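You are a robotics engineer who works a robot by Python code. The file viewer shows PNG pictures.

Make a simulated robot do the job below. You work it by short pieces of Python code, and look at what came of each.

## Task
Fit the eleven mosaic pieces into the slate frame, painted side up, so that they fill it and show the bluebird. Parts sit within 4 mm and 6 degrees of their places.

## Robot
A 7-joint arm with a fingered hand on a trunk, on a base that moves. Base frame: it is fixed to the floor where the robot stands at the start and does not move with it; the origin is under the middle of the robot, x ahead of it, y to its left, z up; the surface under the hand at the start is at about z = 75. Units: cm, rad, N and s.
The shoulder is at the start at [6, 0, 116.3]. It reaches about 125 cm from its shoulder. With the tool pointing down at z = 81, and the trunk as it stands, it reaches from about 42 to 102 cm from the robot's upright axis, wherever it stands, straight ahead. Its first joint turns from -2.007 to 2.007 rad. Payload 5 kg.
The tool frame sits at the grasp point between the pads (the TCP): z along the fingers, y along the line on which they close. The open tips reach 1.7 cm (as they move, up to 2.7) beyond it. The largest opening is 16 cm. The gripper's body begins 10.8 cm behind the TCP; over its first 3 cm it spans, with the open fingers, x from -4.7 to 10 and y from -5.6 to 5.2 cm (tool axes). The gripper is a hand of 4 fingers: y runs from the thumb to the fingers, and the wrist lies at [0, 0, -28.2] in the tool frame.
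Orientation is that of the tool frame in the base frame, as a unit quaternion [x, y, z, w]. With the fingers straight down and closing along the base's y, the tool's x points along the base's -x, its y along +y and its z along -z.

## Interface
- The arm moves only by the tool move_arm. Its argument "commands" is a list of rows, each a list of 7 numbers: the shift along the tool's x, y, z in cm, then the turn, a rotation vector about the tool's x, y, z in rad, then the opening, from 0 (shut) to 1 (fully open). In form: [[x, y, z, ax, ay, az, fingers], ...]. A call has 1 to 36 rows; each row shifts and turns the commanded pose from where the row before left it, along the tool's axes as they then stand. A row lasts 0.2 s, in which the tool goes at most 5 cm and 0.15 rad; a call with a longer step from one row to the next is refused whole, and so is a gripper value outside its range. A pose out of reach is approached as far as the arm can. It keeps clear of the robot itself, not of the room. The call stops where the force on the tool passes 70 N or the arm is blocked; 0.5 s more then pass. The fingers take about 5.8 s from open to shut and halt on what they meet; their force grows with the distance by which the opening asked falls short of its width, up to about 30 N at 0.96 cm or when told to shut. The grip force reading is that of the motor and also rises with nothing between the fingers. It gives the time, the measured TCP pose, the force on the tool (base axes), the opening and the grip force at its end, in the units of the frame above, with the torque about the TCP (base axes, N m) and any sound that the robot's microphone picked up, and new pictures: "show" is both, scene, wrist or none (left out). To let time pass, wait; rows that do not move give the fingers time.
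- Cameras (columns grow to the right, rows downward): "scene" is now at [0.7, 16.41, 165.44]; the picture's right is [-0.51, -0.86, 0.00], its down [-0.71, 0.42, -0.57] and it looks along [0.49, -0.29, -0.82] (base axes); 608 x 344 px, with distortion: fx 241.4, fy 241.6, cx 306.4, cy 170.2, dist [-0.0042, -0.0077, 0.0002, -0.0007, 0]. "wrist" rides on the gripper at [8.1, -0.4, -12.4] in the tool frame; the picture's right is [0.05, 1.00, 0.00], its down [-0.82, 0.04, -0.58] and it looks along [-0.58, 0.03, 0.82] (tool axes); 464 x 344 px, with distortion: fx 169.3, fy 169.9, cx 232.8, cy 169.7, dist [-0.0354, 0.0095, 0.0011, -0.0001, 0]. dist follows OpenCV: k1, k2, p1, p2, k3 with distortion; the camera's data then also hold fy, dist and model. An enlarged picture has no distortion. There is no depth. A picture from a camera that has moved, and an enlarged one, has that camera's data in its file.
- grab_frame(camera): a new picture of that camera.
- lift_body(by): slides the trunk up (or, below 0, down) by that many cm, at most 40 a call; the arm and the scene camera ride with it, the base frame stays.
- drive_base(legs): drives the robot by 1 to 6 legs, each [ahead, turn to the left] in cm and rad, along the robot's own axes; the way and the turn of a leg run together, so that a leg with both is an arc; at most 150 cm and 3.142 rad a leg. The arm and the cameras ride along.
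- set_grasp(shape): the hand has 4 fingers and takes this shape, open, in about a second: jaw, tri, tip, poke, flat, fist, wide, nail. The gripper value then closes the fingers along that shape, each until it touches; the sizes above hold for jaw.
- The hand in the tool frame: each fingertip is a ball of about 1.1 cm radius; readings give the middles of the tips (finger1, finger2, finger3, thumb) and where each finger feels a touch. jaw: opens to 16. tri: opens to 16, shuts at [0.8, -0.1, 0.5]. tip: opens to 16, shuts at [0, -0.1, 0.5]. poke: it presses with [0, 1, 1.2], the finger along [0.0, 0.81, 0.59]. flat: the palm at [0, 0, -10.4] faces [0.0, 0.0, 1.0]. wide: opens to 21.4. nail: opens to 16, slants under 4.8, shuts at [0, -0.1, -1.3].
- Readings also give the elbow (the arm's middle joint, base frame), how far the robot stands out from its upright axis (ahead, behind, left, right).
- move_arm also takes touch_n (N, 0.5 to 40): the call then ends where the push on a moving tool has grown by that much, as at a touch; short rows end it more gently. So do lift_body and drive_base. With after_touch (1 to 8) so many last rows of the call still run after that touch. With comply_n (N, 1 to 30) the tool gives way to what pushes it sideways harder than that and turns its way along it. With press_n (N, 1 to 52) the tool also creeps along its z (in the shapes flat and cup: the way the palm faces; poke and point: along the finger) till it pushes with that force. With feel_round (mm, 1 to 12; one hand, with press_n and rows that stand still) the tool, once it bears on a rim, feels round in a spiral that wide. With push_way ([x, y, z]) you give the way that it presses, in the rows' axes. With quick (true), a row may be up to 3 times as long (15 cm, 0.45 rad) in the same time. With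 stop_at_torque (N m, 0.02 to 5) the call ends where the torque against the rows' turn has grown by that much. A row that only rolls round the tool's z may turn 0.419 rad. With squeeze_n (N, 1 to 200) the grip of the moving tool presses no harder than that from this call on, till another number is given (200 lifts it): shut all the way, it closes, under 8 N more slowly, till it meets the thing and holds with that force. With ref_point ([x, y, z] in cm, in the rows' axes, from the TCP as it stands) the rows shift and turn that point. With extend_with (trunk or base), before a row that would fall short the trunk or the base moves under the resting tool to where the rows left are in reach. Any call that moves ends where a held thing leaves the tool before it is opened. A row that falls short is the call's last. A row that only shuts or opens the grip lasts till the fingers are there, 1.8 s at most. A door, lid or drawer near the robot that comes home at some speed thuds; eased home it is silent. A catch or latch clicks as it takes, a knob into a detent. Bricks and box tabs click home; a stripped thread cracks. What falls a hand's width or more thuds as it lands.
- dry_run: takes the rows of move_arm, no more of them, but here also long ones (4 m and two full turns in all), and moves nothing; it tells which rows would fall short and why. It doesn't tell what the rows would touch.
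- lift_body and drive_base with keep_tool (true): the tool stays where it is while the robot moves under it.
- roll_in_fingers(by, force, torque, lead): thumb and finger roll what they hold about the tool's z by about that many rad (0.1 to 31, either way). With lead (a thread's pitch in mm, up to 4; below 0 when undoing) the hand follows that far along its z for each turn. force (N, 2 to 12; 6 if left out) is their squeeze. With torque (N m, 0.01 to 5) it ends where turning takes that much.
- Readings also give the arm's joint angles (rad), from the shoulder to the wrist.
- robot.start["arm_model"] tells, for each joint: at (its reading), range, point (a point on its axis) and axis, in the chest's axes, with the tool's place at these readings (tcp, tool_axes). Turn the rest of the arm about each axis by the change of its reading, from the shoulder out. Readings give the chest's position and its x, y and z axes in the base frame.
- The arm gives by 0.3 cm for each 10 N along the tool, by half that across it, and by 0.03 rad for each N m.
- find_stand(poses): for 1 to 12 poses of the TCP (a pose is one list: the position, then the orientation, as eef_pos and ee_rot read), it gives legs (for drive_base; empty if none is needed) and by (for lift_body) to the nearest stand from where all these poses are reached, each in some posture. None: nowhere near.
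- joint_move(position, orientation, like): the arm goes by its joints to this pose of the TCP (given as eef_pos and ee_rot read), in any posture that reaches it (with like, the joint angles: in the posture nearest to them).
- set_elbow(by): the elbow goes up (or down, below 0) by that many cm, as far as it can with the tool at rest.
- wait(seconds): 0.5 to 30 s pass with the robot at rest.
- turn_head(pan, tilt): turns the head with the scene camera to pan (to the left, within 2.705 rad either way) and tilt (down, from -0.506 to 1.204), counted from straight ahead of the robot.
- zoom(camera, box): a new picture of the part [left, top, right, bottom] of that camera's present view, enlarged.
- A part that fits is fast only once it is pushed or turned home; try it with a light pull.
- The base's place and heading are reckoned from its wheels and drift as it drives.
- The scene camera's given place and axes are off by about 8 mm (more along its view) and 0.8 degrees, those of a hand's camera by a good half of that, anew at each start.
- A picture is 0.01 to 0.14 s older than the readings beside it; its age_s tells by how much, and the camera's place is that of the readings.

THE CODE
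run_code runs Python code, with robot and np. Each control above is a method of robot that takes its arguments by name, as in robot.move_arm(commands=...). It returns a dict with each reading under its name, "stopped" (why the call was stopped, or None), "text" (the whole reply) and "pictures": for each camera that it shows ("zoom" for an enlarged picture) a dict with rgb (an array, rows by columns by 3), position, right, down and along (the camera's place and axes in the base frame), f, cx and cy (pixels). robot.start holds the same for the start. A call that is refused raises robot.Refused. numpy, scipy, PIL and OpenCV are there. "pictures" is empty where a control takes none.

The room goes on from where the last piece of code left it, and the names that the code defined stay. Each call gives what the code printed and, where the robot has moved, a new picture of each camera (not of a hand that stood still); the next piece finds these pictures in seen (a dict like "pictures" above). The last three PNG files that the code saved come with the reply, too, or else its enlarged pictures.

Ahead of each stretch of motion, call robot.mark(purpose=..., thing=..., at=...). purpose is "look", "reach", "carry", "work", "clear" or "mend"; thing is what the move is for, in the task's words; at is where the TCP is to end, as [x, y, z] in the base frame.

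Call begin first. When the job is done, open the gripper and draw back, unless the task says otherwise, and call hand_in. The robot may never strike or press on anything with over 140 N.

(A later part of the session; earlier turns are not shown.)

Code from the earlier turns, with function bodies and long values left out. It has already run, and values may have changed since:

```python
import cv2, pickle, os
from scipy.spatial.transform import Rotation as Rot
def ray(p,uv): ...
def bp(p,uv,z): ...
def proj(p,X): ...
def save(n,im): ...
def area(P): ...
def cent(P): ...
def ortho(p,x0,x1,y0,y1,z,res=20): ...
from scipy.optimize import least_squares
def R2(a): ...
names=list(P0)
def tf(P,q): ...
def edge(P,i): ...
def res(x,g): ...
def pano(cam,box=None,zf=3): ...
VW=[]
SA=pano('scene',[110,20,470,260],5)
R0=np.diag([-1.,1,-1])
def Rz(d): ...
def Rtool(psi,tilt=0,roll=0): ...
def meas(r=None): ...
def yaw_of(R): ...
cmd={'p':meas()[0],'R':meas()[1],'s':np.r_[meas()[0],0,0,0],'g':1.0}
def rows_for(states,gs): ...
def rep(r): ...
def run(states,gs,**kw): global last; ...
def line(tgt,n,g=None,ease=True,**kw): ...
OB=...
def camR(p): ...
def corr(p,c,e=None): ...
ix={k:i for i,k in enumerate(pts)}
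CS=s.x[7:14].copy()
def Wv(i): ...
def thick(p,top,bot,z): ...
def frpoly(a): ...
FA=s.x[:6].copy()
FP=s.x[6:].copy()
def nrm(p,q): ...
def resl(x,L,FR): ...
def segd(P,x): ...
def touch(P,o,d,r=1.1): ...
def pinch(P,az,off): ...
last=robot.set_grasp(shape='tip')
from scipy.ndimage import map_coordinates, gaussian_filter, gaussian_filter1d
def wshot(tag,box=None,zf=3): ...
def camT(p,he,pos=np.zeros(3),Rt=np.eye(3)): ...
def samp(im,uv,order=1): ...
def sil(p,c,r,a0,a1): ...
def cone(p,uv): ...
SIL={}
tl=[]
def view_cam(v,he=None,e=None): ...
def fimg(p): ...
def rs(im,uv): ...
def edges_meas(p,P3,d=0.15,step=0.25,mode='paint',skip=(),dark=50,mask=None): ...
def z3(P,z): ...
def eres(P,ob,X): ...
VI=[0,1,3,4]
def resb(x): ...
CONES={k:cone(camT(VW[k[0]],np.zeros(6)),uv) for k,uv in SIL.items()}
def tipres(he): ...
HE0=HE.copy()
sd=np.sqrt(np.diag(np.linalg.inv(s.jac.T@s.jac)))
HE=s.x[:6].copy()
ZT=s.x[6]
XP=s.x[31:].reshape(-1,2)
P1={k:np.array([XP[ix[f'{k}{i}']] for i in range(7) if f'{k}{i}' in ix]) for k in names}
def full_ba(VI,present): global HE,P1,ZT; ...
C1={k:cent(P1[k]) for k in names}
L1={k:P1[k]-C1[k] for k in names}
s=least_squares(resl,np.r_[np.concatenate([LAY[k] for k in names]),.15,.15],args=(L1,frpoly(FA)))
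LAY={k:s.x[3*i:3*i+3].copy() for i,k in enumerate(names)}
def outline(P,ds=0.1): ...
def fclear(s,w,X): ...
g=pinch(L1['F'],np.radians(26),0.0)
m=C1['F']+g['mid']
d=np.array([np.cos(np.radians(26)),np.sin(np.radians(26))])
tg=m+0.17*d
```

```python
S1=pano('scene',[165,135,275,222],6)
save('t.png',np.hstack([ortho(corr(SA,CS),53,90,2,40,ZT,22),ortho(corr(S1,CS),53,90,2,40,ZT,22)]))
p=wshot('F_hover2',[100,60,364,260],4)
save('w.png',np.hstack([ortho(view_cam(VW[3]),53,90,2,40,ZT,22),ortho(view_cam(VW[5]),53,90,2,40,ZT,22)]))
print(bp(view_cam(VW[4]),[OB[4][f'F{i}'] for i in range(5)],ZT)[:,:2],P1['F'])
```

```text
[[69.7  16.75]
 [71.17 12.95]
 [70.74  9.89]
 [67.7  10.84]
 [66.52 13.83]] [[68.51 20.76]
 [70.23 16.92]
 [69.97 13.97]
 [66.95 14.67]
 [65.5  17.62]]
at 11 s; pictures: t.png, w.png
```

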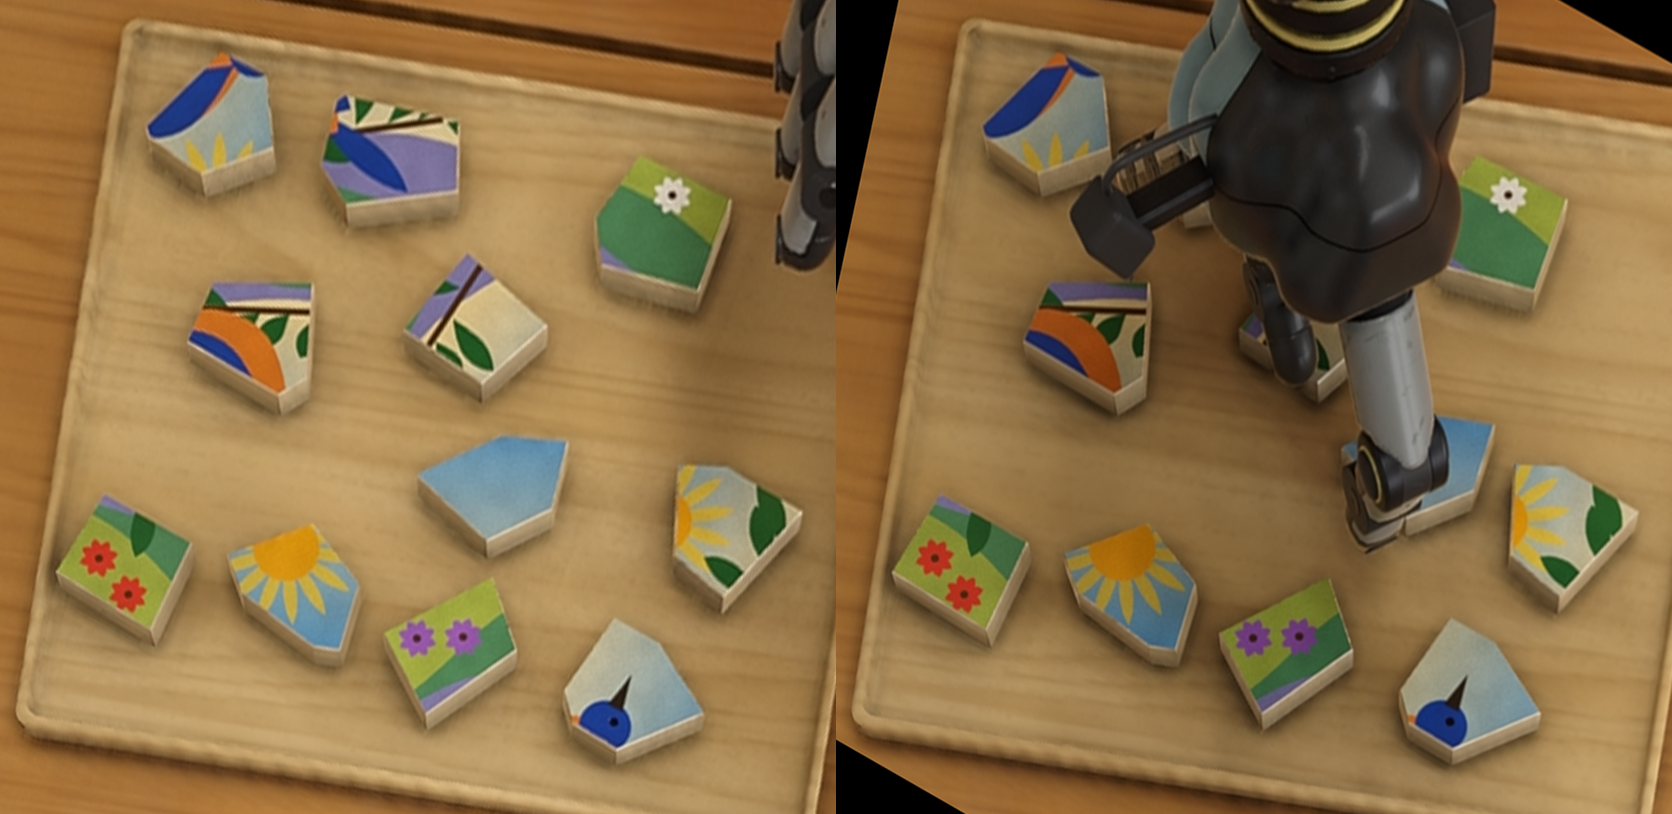

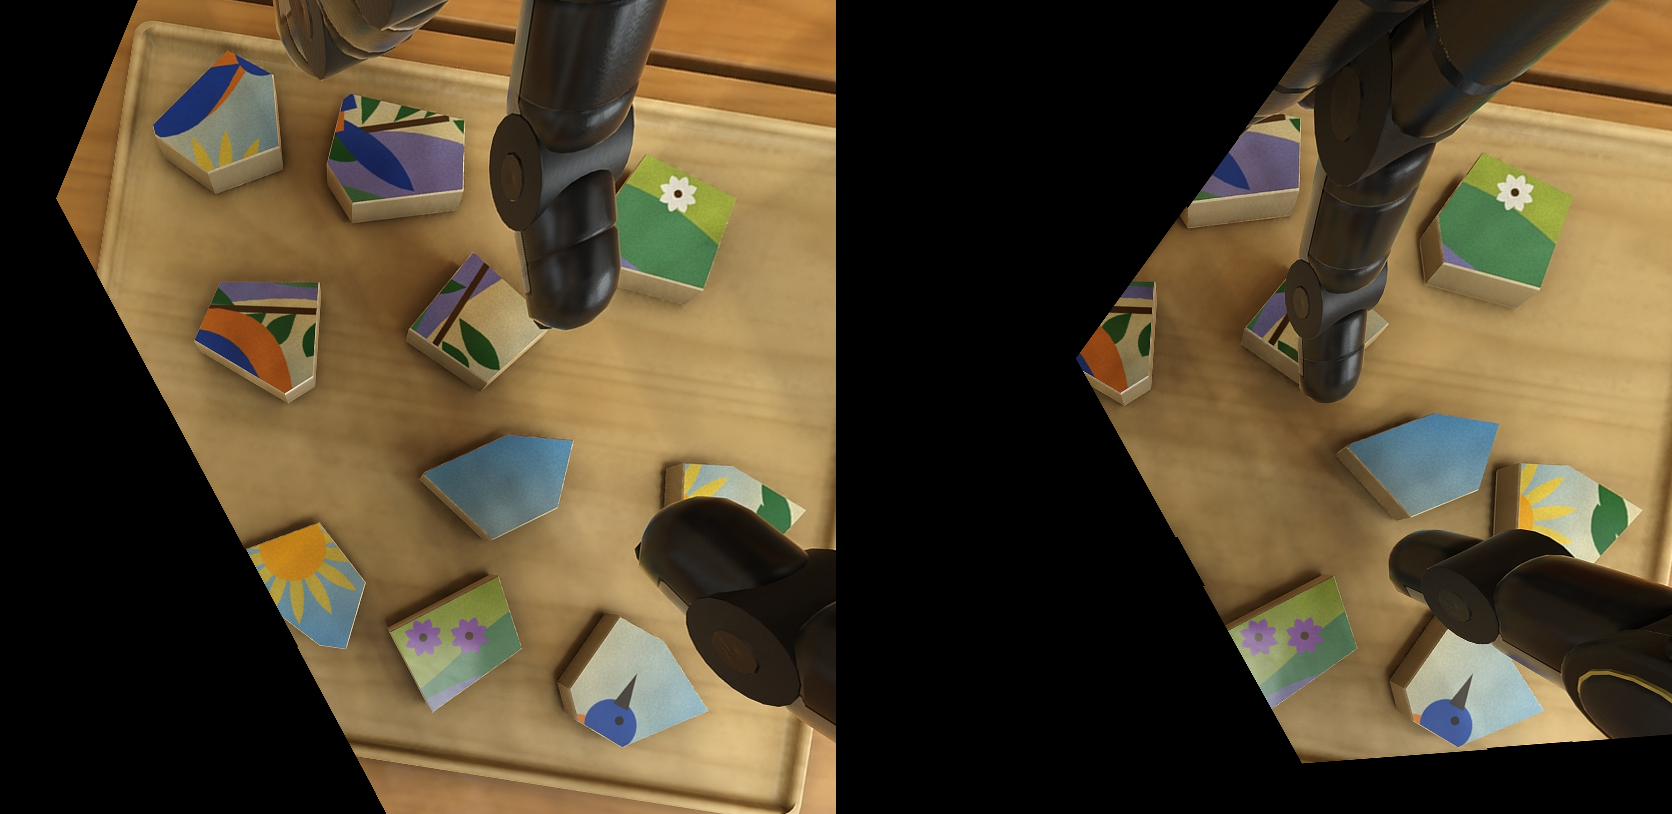

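```python
def kabsch2(A,B):
    a=A-A.mean(0);b=B-B.mean(0);an=np.arctan2((a[:,0]*b[:,1]-a[:,1]*b[:,0]).sum(),(a*b).sum());return np.r_[B.mean(0)-R2(an)@A.mean(0),an]
def fit_piece(c,k,q,z,ds=(0.3,0.15,0.08),freez=False,mask=None):
    x=np.r_[q,z]
    for d in ds:
        ob=edges_meas(c,z3(tf(L1[k],x[:3]),x[3]),d=d,mask=mask)
        if len(ob)<8: return x,0,9
        x0=x.copy()
        s=least_squares(lambda x:np.r_[eres(tf(L1[k],x[:3]),ob,bp(c,ob[:,1:3],x[3]))/0.015,(x[3]-z)/(0.5 if freez else 1e-4),(x-x0)[:3]/0.5],x,loss='cauchy' if d<0.2 else 'soft_l1');x=s.x
    return x,int((abs(s.fun[:-4])<2).sum()),len(ob)
POSE={k:np.r_[C1[k],0] for k in names}
q=kabsch2(L1['F'],bp(view_cam(VW[4]),[OB[4][f'F{i}'] for i in range(5)],ZT)[:,:2])
x,n,e=fit_piece(view_cam(VW[4]),'F',q,ZT);print(x,n,e);POSE['F']=x[:3]
def grasp_state(k,az,off,z):
    g=pinch(L1[k],np.radians(az),off);a=np.radians(az)+POSE[k][2]
    m=tf(g['mid'][None],POSE[k])[0]+0.15*np.array([np.cos(a),np.sin(a)])
    return np.r_[m,z,np.degrees(a)-90,0,0],g
st,g=grasp_state('F',26,0,79.3);print(st,g['w'])
for k in 'EGK': print(k,fclear(np.r_[st[:2],77.35,st[3:]],5.5,z3(outline(P1[k]),ZT)))
robot.mark(purpose='reach',thing='plain sky mosaic piece',at=[st[0],st[1],77.6])
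s0=cmd['s'].copy()
sts=[s0+(st-s0)*u for u in [0.2,0.55,0.85,1]]
for s_,z_ in zip(sts,[80.4,80.1,79.7,79.2]): s_[2]=z_
sts+=[np.r_[st[:2],z_,st[3:]] for z_ in [78.6,78.1,77.9]]
r=run(sts,[0.33]*len(sts))
p=wshot('F_low',[60,30,400,250],4);save('w.png',p['rgb']);fimg(p)
print(r['text'])
```

```text
[69.11 13.03 -0.08 76.96] 60 63
[ 69.15  13.05  79.3  -68.32   0.     0.  ] 3.9754376316403777
E [0.55 8.42]
G [5.57 1.07]
K [9.83 1.33]
t 13.3 p [69.14 13.11 77.95] yaw -68.40 zax [-0.19  0.13] F [0.2, 1.6, -0.1] w 5.28 ff 0.2 stop None j7 -0.098
clock: 13.3
eef_pos: [69.14, 13.11, 77.95]
ee_rot: [0.562, 0.827, 0.0, -0.002]
contact_force: [0.2, 1.6, -0.1]
torque: [-0.05, 0.0, -0.04]
gripper_width: 5.28
finger_force: 0.2
shape: tip
fingertips: [[2.94, 12.52, -1.54], [-0.06, 3.64, 0.65], [-2.99, 12.53, -1.53], [0.06, -3.83, 0.45]]
joint angles: [-0.164, 0.859, 0.054, 1.831, -0.089, 0.457, -0.098]
elbow: [45.98, 6.93, 145.93]
joints allow a turn about the tool's z of: [4.014, -3.665]
trunk travel left (down, up): [-51.8, 47.2]
robot x, y, heading: [-0.03, -0.18, 0.004]
stands out: [83.7, 31.0, 35.0, 35.0]
chest position: [-0.05, -0.05, 116.28]
chest axes: [[1.0, 0.0, -0.0001], [0.0, 1.0, -0.0001], [0.0001, 0.0001, 1.0]]
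head pan, tilt: [-0.531, 0.97]
at 13 s; pictures: scene, wrist, w.png
```

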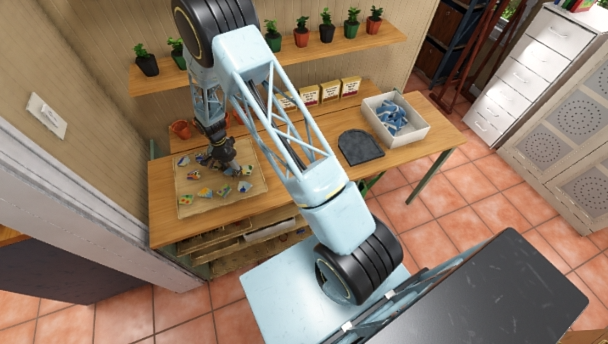

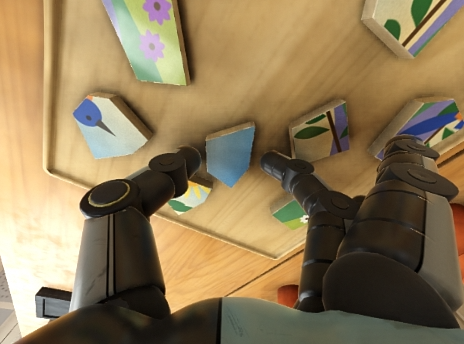

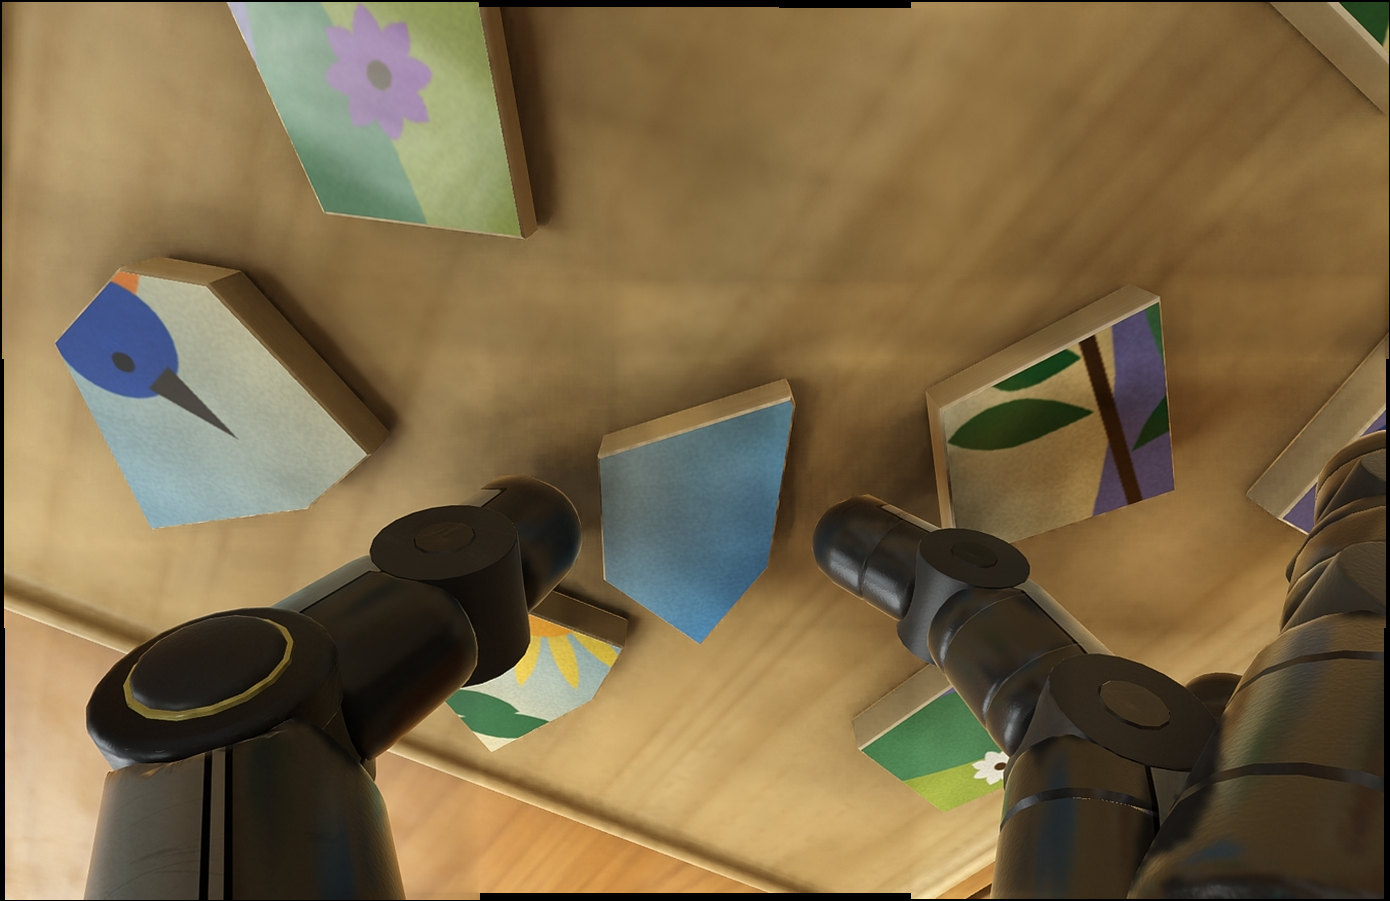

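```python
def tips_vis(v):
    pc=camT(v,HE);o=[]
    for fi,sg,r_,zc,a0,a1 in [(1,1,1.02,0.58,110,235),(3,-1,1.24,0.38,-30,70)]:
        X=np.array([0,sg*(v['w']/2+r_+0.05)-0.1,zc])
        for it in range(2):
            c=proj(pc,X)[0];rp=r_*pc['f']/((X-pc['position'])@pc['along'])*1.03
            uv=sil(v,c,rp,a0,a1);d=ray(pc,uv);d/=np.linalg.norm(d,axis=1)[:,None]
            s=least_squares(lambda x:np.linalg.norm(np.cross(d,np.r_[0,x]-pc['position']),axis=1)-r_,X[1:],loss='cauchy',f_scale=0.02);X=np.r_[0,s.x]
        o.append(X)
    return np.array(o)
def tool_pose(v):
    c=view_cam(v);Rt=camR(c)@Rot.from_rotvec(HE[3:]).as_matrix().T;return c['position']-Rt@HE[:3],Rt
v=VW[-1];x,n,e=fit_piece(view_cam(v),'F',POSE['F'],ZT,freez=True);print(x,n,e)
tp,Rt=tool_pose(v);T=tips_vis(v);print(T)
mt=(np.r_[tf(g['mid'][None],x[:3])[0],x[3]]-tp)@Rt;print('mid in tool',mt,'tips mid',(T[0,1]-1.02+T[1,1]+1.24)/2)
for k in 'EKJ': print(k,fit_piece(view_cam(v),k,POSE[k],ZT,freez=True),POSE[k])
dy=mt[1]-(T[0,1]-1.02+T[1,1]+1.24)/2
st=cmd['s'].copy();st[:3]+=Rt@[mt[0],dy,0]
sts=[np.r_[st[:2],z_,st[3:]] for z_ in np.arange(77.8,76.95,-0.08)]
r=run(sts,[0.33]*len(sts),touch_n=2.5);print(r['text'])
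```

```text
[69.06 12.96 -0.07 76.88] 55 63
[[ 0.    3.67  0.59]
 [ 0.   -3.87  0.34]]
mid in tool [-0.09 -0.23  1.04] tips mid 0.006627937788647675
E (array([75.45, 18.07, -0.  , 76.86]), 46, 53) [75.44 18.14  0.  ]
K (array([58.66, 11.08,  0.  , 76.79]), 61, 61) [58.75 11.19  0.  ]
J (array([60.75, 19.1 ,  0.  , 76.89]), 28, 33) [60.79 19.17  0.  ]
t 15.7 p [69.02 13.15 77.4 ] yaw -68.40 zax [-0.03  0.16] F [-0.3, -0.3, 1.5] w 5.25 ff 0.1 stop stopped in row 9: the force on the tool changed by as much as was asked; the commanded pose now lies on the row's line, as far along as the tool got j7 -0.099
clock: 15.7
eef_pos: [69.02, 13.15, 77.4]
ee_rot: [0.562, 0.827, 0.001, -0.001]
contact_force: [-0.3, -0.3, 1.5]
torque: [0.0, -0.05, -0.01]
gripper_width: 5.25
finger_force: 0.1
shape: tip
fingertips: [[2.94, 12.52, -1.54], [-0.06, 3.64, 0.65], [-2.99, 12.53, -1.53], [0.06, -3.83, 0.45]]
touch: [-, [-0.1, 3.6, 1.87], -, -]
joint angles: [-0.162, 0.864, 0.052, 1.836, -0.091, 0.445, -0.099]
elbow: [45.97, 6.72, 145.54]
joints allow a turn about the tool's z of: [4.014, -3.665]
trunk travel left (down, up): [-51.8, 47.2]
robot x, y, heading: [-0.03, -0.18, 0.004]
stands out: [83.5, 31.0, 35.0, 35.0]
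chest position: [-0.06, -0.05, 116.28]
chest axes: [[1.0, 0.0, 0.0], [0.0, 1.0, -0.0001], [0.0, 0.0001, 1.0]]
head pan, tilt: [-0.531, 0.97]
stopped in row 9: the force on the tool changed by as much as was asked; the commanded pose now lies on the row's line, as far along as the tool got
at 16 s; pictures: scene, wrist
```

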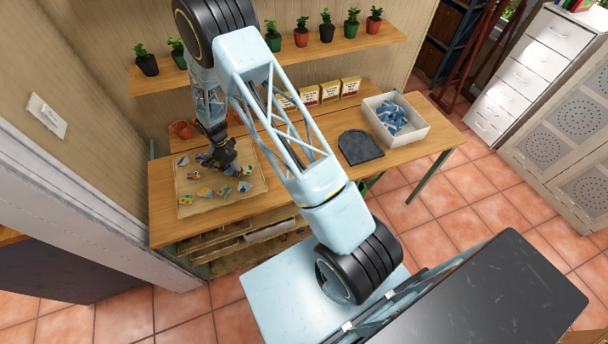

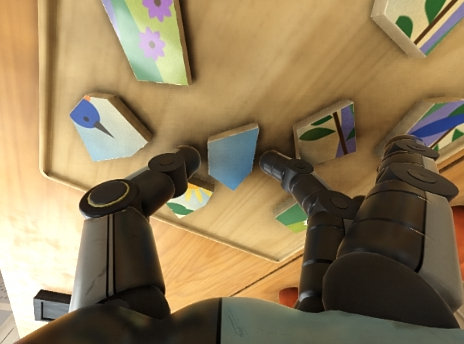

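```python
def resync(z=None):
    s=cmd['s'].copy();s[2]=last['eef_pos'][2] if z is None else z;cmd.update(s=s,p=s[:3].copy())
resync(77.35)
def hshot(tag,box=[130,90,335,235],zf=4):
    p=wshot(tag,box,zf);fimg(p)
    for v in VW[7:-6]: v.pop('fl',None)
    return p
v=hshot('F_touch');x,n,e=fit_piece(view_cam(v),'F',POSE['F'],ZT,freez=True);tp,Rt=tool_pose(v);T=tips_vis(v)
mt=(np.r_[tf(g['mid'][None],x[:3])[0],x[3]]-tp)@Rt;print(x,n,e,T,'mid in tool',mt)
st=cmd['s'].copy();st[2]=77.72
r=run([st,st,st],[0.33,0.0,0.0],squeeze_n=7);print(r['fingertips'],r.get('touch'))
v=hshot('F_grip');x,n,e=fit_piece(view_cam(v),'F',POSE['F'],ZT,freez=True);tp,Rt=tool_pose(v);T=tips_vis(v)
mt=(np.r_[tf(g['mid'][None],x[:3])[0],x[3]]-tp)@Rt;print(x,n,e,T,'mid in tool',mt)
save('w.png',v['rgb'])
```

```text
[69.09 13.07 -0.07 76.88] 53 63 [[ 0.    3.65  0.58]
 [ 0.   -3.92  0.33]] mid in tool [0.01 0.   0.5 ]
t 17.5 p [68.87 12.94 77.72] yaw -68.40 zax [-0.19  0.13] F [-0.4, 0.3, 1.4] w 3.48 ff 7.0 stop None j7 -0.101
[[2.96, 11.1, -0.38], [-0.04, 2.72, 0.62], [-3.04, 11.06, -0.42], [0.05, -3.13, 0.43]] [None, [-0.08, 1.9, 0.94], None, [0.02, -2.2, 1.0]]
[68.87 12.97 -0.07 76.93] 49 52 [[ 0.    2.69  0.61]
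 [ 0.   -3.07  0.33]] mid in tool [ 0.07 -0.13  0.79]
at 17 s; pictures: scene, wrist, w.png
```

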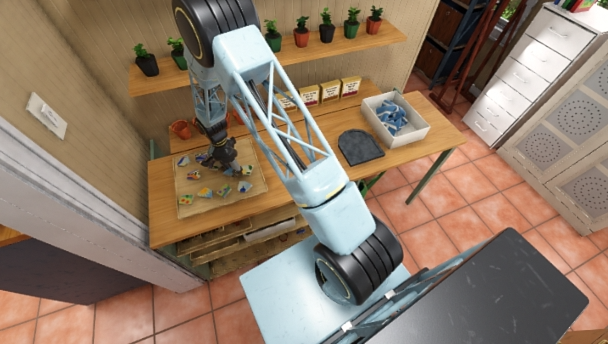

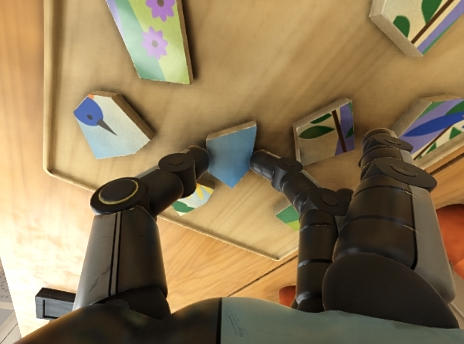

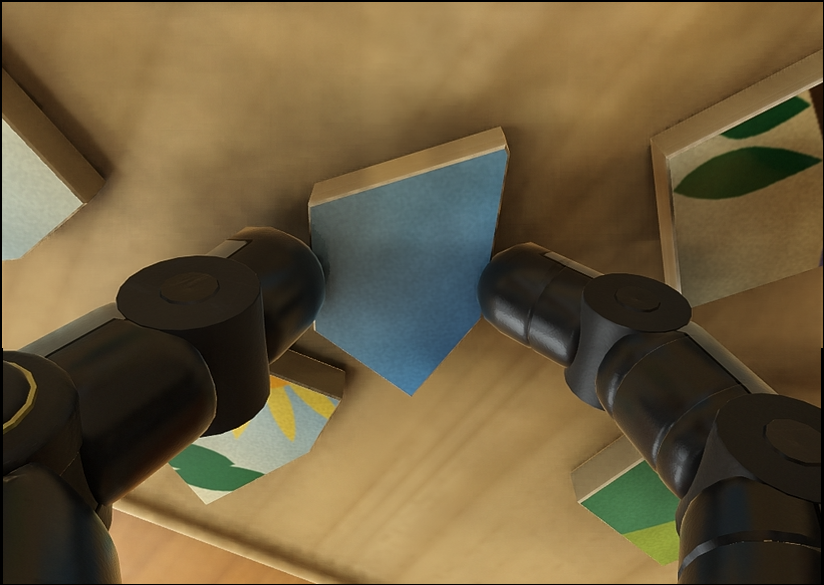

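```python
def place_pose(k,lay_=None):
    q=LAY[k] if lay_ is None else lay_
    return np.r_[tf(np.array(q[:2])[None],FP)[0],q[2]+FP[2]]
tgt=place_pose('F');print(tgt)
robot.mark(purpose='carry',thing='plain sky mosaic piece',at=[tgt[0],tgt[1],78.2])
st=cmd['s'].copy()
r=run([st+[0,0,z_,0,0,0] for z_ in [0.4,1.2,2.4,3.6]],[0]*4);print(r['fingertips'],r.get('touch'))
# held piece: 6-dof pose in a level tool frame (x,y,z of R0-rotated tool)
def hcam(v): return camT(v,HE,np.zeros(3),R0)
def hR(x): return Rot.from_rotvec([x[4],x[5],0]).as_matrix()@Rz(np.degrees(x[2]))
def h3(k,x,dz=0): return z3(L1[k],dz)@hR(x).T+[x[0],x[1],x[3]]
def fmask(v,T):
    pc=camT(v,HE);m=np.zeros(v['rgb'].shape[:2],np.uint8)
    for X,sg,r_ in zip(T,[1,-1],[1.02,1.24]):
        for u in np.arange(0,7,0.3):
            Y=X+u*np.array([0,sg*0.68,-0.73]);c=proj(pc,Y)[0];rp=(r_+0.08+(0.35 if u>1.7 else 0))*pc['f']/((Y-pc['position'])@pc['along'])
            cv2.circle(m,(int(c[0]),int(c[1])),int(rp),1,-1)
    return m
def fit_held(v,k,x0,ds=(0.3,0.15,0.08),st=0.1):
    c=hcam(v);x=np.array(x0,float);v['T']=tips_vis(v);v['mask']=fmask(v,v['T'])
    for d in ds:
        ob=edges_meas(c,h3(k,x),d=d,mask=v['mask'],step=0.18,dark=30);rr=ray(c,ob[:,1:3])
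        def f(x):
            R=hR(x);o=(c['position']-[x[0],x[1],x[3]])@R;dd=rr@R;X=o-dd*(o[2]/dd[:,2])[:,None]
            return np.r_[eres(L1[k],ob,X)/0.015,(x-x0)/[0.5,0.5,0.3,0.3,st,st]]
        s=least_squares(f,x,loss='cauchy' if d<0.2 else 'soft_l1');x=s.x
    print(k,'held xy',x[:2].round(3).tolist(),'th %.2f z %.3f'%(np.degrees(x[2]),x[3]),'tilt',np.degrees(x[4:]).round(1),'inl',int((abs(s.fun[:-6])<2).sum()),len(ob))
    return x
def held0(k):
    s=cmd['s'];a=np.radians(s[3]);return np.r_[R2(-a)@(POSE[k][:2]-s[:2]),POSE[k][2]-a,-0.85,0,0]
H0=fit_held(VW[-1],'F',held0('F'))
v=hshot('F_lift');HH=fit_held(v,'F',H0);print(v['T']);save('w.png',v['rgb'])
```

```text
[ 60.35 -45.23  -0.06]
t 18.6 p [68.97 13.09 80.83] yaw -68.49 zax [-0.03  0.16] F [0.4, 0.8, -0.1] w 2.3 ff 0.0 stop stopped in row 4: the held thing left the tool; the commanded pose is now the measured one j7 -0.103
[[3.0, 12.24, -1.29], [-0.06, 1.91, 0.62], [-3.08, 12.27, -1.26], [-0.06, -2.53, 0.4]] None
F held xy [-0.1, -0.027] th 64.48 z -0.735 tilt [0.1 0.4] inl 66 66
F held xy [-0.111, -0.173] th 63.66 z -0.730 tilt [0.7 0. ] inl 4 4
[[ 0.   -0.05  0.85]
 [ 0.   -2.41  0.34]]
at 19 s; pictures: scene, wrist, w.png
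```

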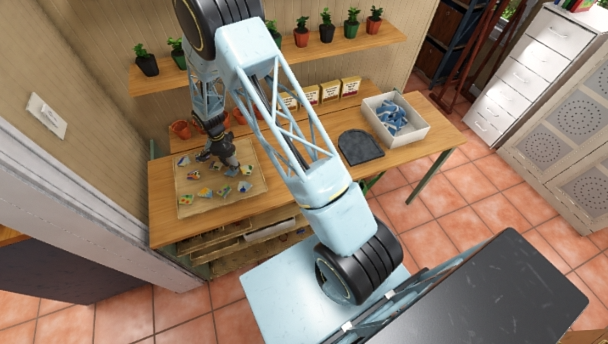

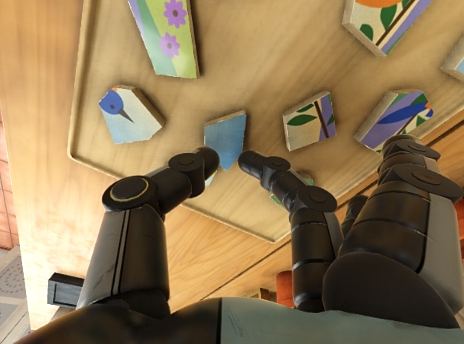

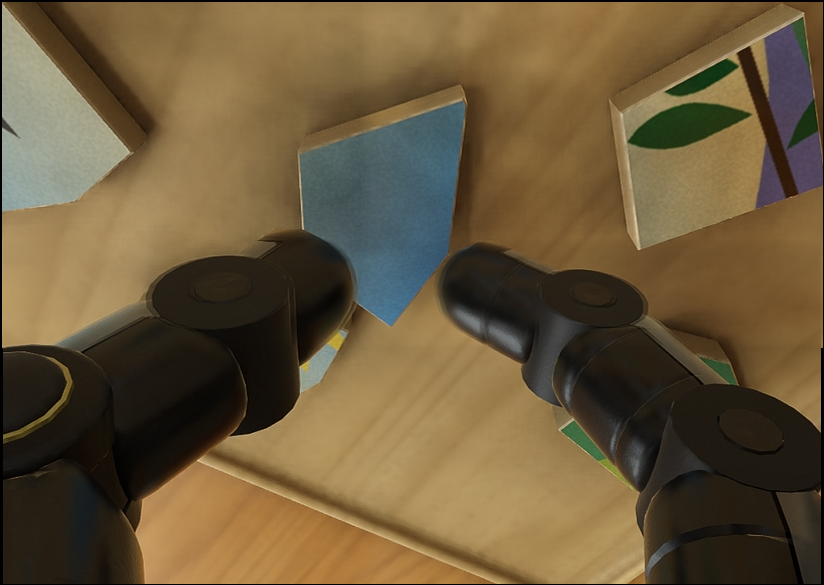

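```python
def resync_all():
    p,R=meas();cmd.update(p=p,R=R,s=np.r_[p,cmd['s'][3:]],g=last['gripper_width']/16)
resync_all();cmd['R']=Rtool(-68.4)
v=hshot('F_again',[100,40,365,235])
x,n,e=fit_piece(view_cam(v),'F',POSE['F']+[-0.5,-0.1,0],ZT,ds=(0.7,0.3,0.15,0.08),freez=True);print(x,n,e)
for k in 'EKJ': print(k,fit_piece(view_cam(v),k,POSE[k],ZT,freez=True),POSE[k])
def show(v,polys,c=None,name='w.png',sc=1):
    c=c or view_cam(v);im=cv2.resize(v['rgb'],None,fx=sc,fy=sc,interpolation=cv2.INTER_CUBIC)
    for P,col in polys: cv2.polylines(im,[np.int32(((proj(c,P)+.5)*sc-.5)*16)],True,col,1,cv2.LINE_AA,4)
    save(name,im)
show(v,[(z3(tf(L1['F'],x[:3]),x[3]),(255,0,0))])
```

```text
[68.37 12.89 -0.06 76.92] 44 45
E (array([75.4 , 18.21, -0.  , 76.89]), 50, 55) [75.44 18.14  0.  ]
K (array([58.69, 11.28,  0.  , 76.79]), 55, 55) [58.75 11.19  0.  ]
J (array([60.82, 19.28,  0.  , 76.98]), 25, 29) [60.79 19.17  0.  ]
at 19 s; pictures: w.png
```

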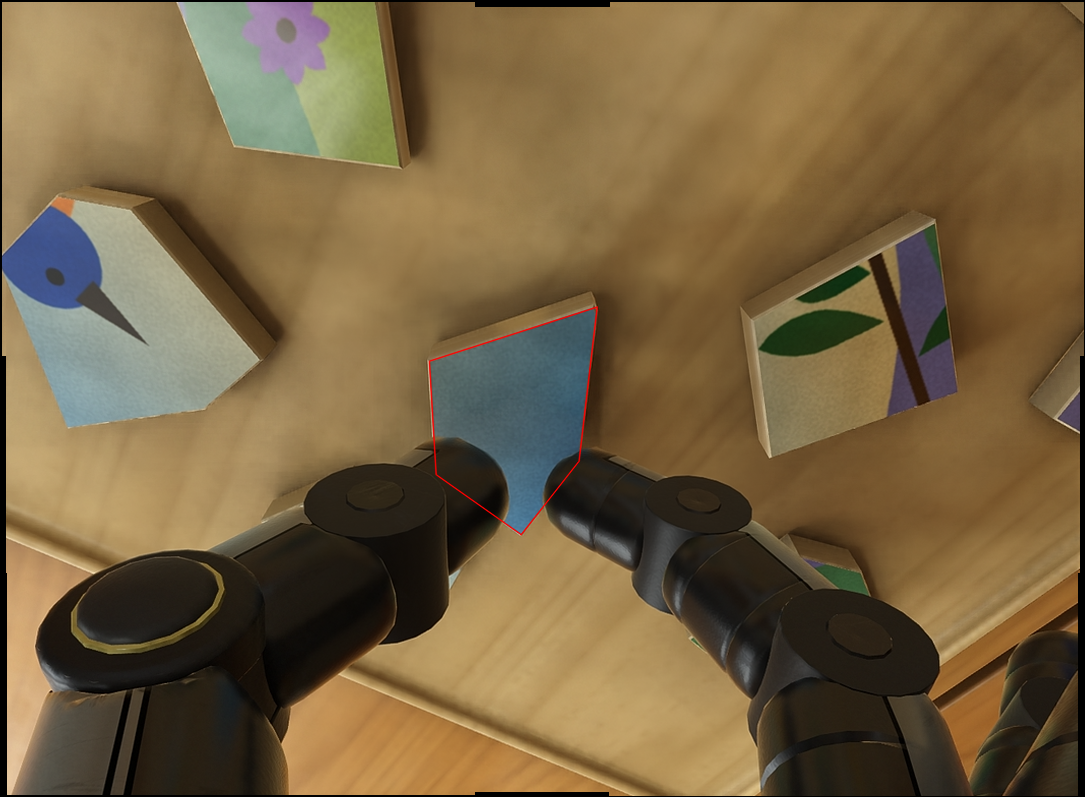

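```python
POSE['F']=x[:3]-[0,0.08,0]
st,g=grasp_state('F',26,0,77.4);st[5]=-1.0
robot.mark(purpose='mend',thing='plain sky mosaic piece',at=list(st[:3]))
s0=cmd['s'].copy()
sts=[s0+(st-s0)*u for u in np.linspace(0,1,9)[1:]]
for s_,z_ in zip(sts,np.linspace(80.7,79.6,8)): s_[2]=z_
sts+=[np.r_[st[:2],z_,st[3:]] for z_ in [79.3,78.9,78.3,77.8,77.55,77.42]]
r=run(sts,[0.33]*len(sts));print(r['fingertips'],r.get('touch'))
def precheck(k,g):
    v=hshot(k+'_pre');x,n,e=fit_piece(view_cam(v),k,POSE[k],ZT,freez=True);tp,Rt=tool_pose(v);T=tips_vis(v)
    mt=(np.r_[tf(g['mid'][None],x[:3])[0],x[3]]-tp)@Rt;tm=(T[0,1]-1.02+T[1,1]+1.24)/2
    print(k,x,n,e,'tips',T[:,1:].ravel(),'mid in tool',mt,'tips mid %.2f'%tm);save('w.png',v['rgb']);return mt,n,e
ZT=76.88
precheck('F',g)
```

```text
t 22.4 p [68.25 12.69 77.54] yaw -67.89 zax [0.7  0.63] F [0.1, 1.6, 0.2] w 5.24 ff 0.2 stop None j7 -0.112
[[2.96, 12.33, -1.51], [-0.07, 3.58, 0.58], [-2.98, 12.31, -1.55], [-0.01, -3.89, 0.47]] None
F [68.27 12.79 -0.06 76.96] 57 63 tips [ 3.67  0.6  -3.93  0.34] mid in tool [ 0.05 -0.16  0.52] tips mid -0.02
at 22 s; pictures: scene, wrist, w.png
```

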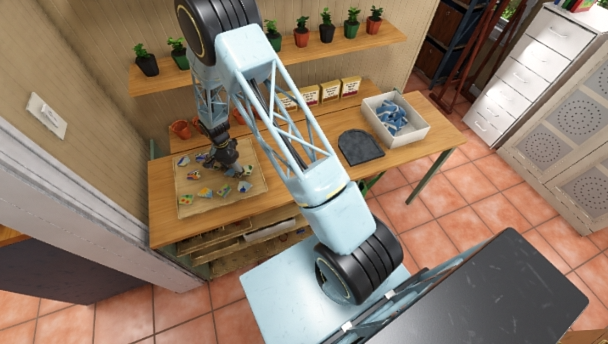

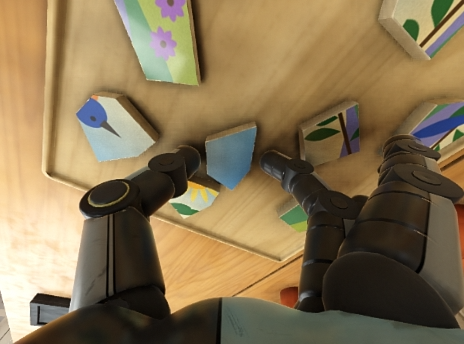

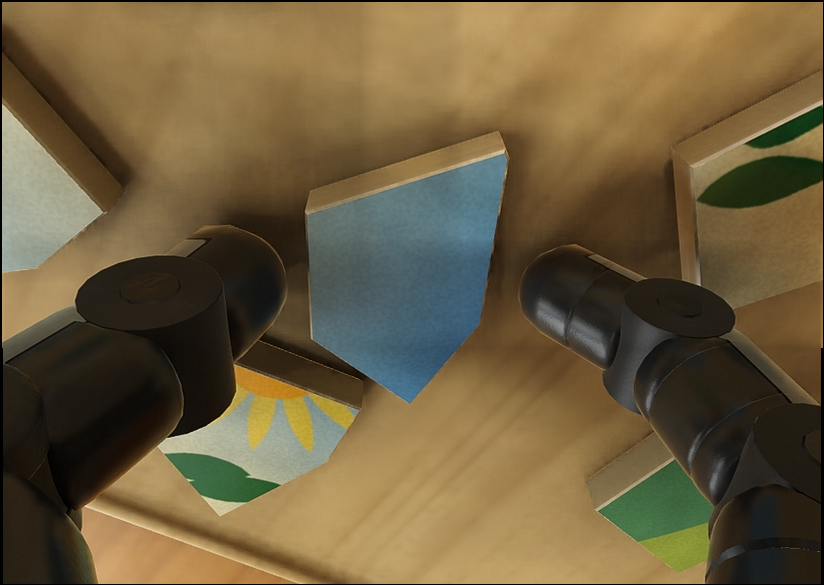

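```python
st=cmd['s'].copy();st[2]-=0.08
r=run([st,st],[0.0,0.0],squeeze_n=5);print(r['fingertips'],r.get('touch'))
def hcam(v): return camT(v,HE,np.zeros(3),Rtool(0,*v['s'][4:]))
def held0(k):
    s=cmd['s'];a=np.radians(s[3]);return np.r_[R2(-a)@(POSE[k][:2]-s[:2]),POSE[k][2]-a,-0.45,0,0]
v=hshot('F_grip');H0=fit_held(v,'F',held0('F'));print(v['T'])
robot.mark(purpose='carry',thing='plain sky mosaic piece',at=[tgt[0],tgt[1],78.2])
r=run([st+[0,0,z_,0,0,0] for z_ in [0.4,1.2,2.2,3.2]],[0]*4);print(r['fingertips'],r.get('touch'))
v=hshot('F_lift');save('w.png',v['rgb']);HH=fit_held(v,'F',H0);print(v['T'])
```

```text
t 24.1 p [68.23 12.68 77.55] yaw -67.83 zax [0.48 0.51] F [-0.8, -0.3, 3.2] w 3.57 ff 4.9 stop None j7 -0.112
[[3.01, 11.08, -0.45], [-0.01, 2.66, 0.65], [-2.98, 11.06, -0.39], [0.1, -3.28, 0.41]] [None, [-0.02, 1.76, 0.7], None, [-0.15, -2.88, 1.19]]
F held xy [-0.069, -0.075] th 64.17 z -0.534 tilt [-0.4 -0.4] inl 63 68
[[ 0.    2.69  0.59]
 [ 0.   -3.29  0.37]]
t 25.4 p [68.45 12.72 80.61] yaw -67.99 zax [0.8  0.57] F [0.1, 0.3, -0.8] w 3.52 ff 5.1 stop None j7 -0.113
[[2.99, 10.05, 0.24], [-0.01, 2.66, 0.65], [-3.02, 9.98, 0.2], [0.02, -3.19, 0.33]] [None, [-0.02, 1.9, 0.67], None, [-0.04, -2.22, 0.69]]
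F held xy [-0.047, -0.044] th 64.30 z -0.589 tilt [ 0.6 -0.6] inl 67 67
[[ 0.    2.71  0.58]
 [ 0.   -3.24  0.41]]
at 25 s; pictures: scene, wrist, w.png
```

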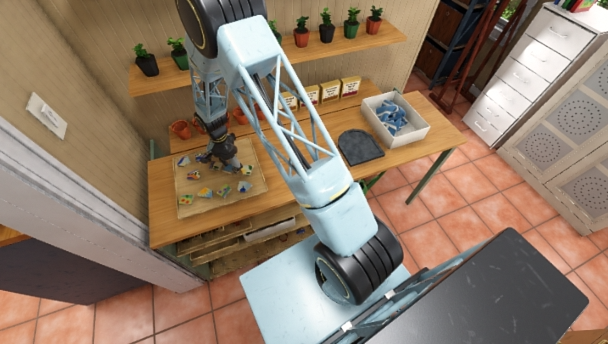

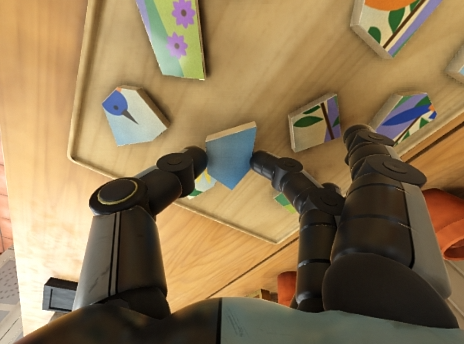

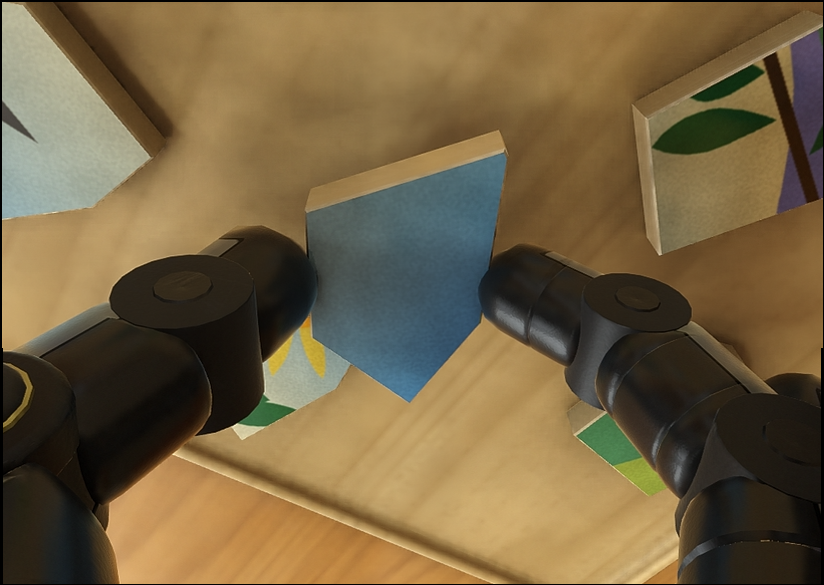

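```python
ims=[robot.grab_frame(camera='wrist') for i in range(2)]
print([i['text'] for i in ims])
v=hshot('F_lift2',[130,90,464,235]);save('w.png',v['rgb']);HH=fit_held(v,'F',HH)
pc=camT(v,HE)
print(proj(pc,[[3,y_,z_] for y_,z_ in [(10,0.24),(9,0.6),(8,0.6),(7,0.6)]]))
```

```text
['taken', 'taken']
F held xy [-0.048, -0.044] th 64.28 z -0.589 tilt [ 0.5 -0.6] inl 67 68
[[908.03 200.84]
 [850.18 191.19]
 [802.68 188.85]
 [754.92 186.5 ]]
at 25 s; pictures: w.png
```

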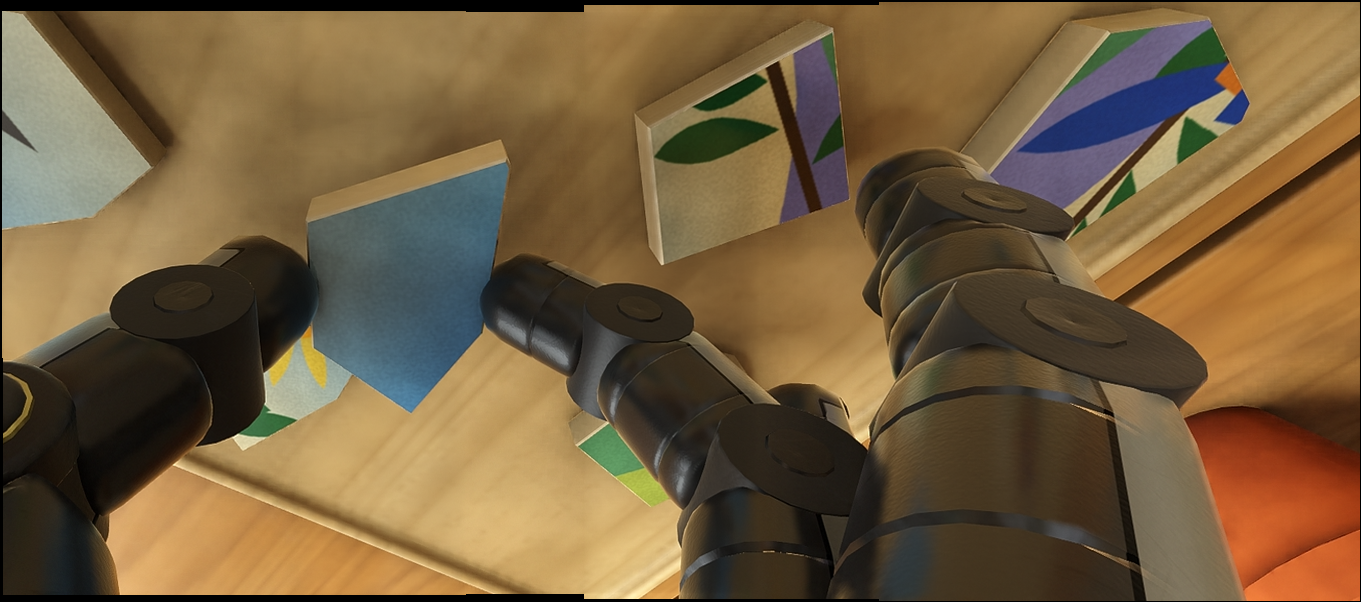

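```python
def arc_states(tgt,h0=5,h1=5,vmax=4.2,nmin=4):
    s0=cmd['s'].copy();t=np.array(tgt,float)
    B=np.array([s0[:3],s0[:3]+[0,0,h0]+0.12*(t-s0)[:3]*[1,1,0],t[:3]+[0,0,h1]-0.12*(t-s0)[:3]*[1,1,0],t[:3]])
    u=np.linspace(0,1,400)[:,None];Pp=(1-u)**3*B[0]+3*u*(1-u)**2*B[1]+3*u*u*(1-u)*B[2]+u**3*B[3]
    L=np.r_[0,np.cumsum(np.linalg.norm(np.diff(Pp,axis=0),axis=1))]
    n=nmin
    while True:
        vv=np.minimum(1,np.minimum(np.arange(n)+1,np.arange(n)[::-1]+0.7)/3.5);w=np.cumsum(vv)/vv.sum();dw=vv.max()/vv.sum()
        if dw*L[-1]<=vmax and dw*np.linalg.norm((t-s0)[3:])<=8.3: break
        n+=1
    return [np.r_[[np.interp(x*L[-1],L,Pp[:,j]) for j in range(3)],s0[3:]+(t-s0)[3:]*x] for x in w]
sts=arc_states([60,-43,87.5,-67.5,0,-1],h0=7,h1=2);print(len(sts))
r=run(sts,[0]*len(sts));print(r['fingertips'],r.get('touch'),r['joint angles'])
v=hshot('F_fr1',[0,0,464,300]);save('w.png',v['rgb']);HH=fit_held(v,'F',HH)
```

```text
17
t 29.5 p [ 60.03 -43.16  87.41] yaw -67.32 zax [0.83 0.41] F [0.4, -0.4, -1.0] w 3.52 ff 5.0 stop None j7 -0.96
[[2.99, 10.05, 0.24], [-0.01, 2.66, 0.65], [-3.02, 9.98, 0.2], [0.02, -3.19, 0.33]] [None, [0.04, 1.9, 0.71], None, [0.0, -2.18, 0.7]] [0.791, 0.763, 0.152, 1.731, -0.147, 0.651, -0.96]
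F held xy [-0.066, -0.041] th 64.26 z -0.555 tilt [-0.2 -0.2] inl 66 68
at 29 s; pictures: scene, wrist, w.png
```

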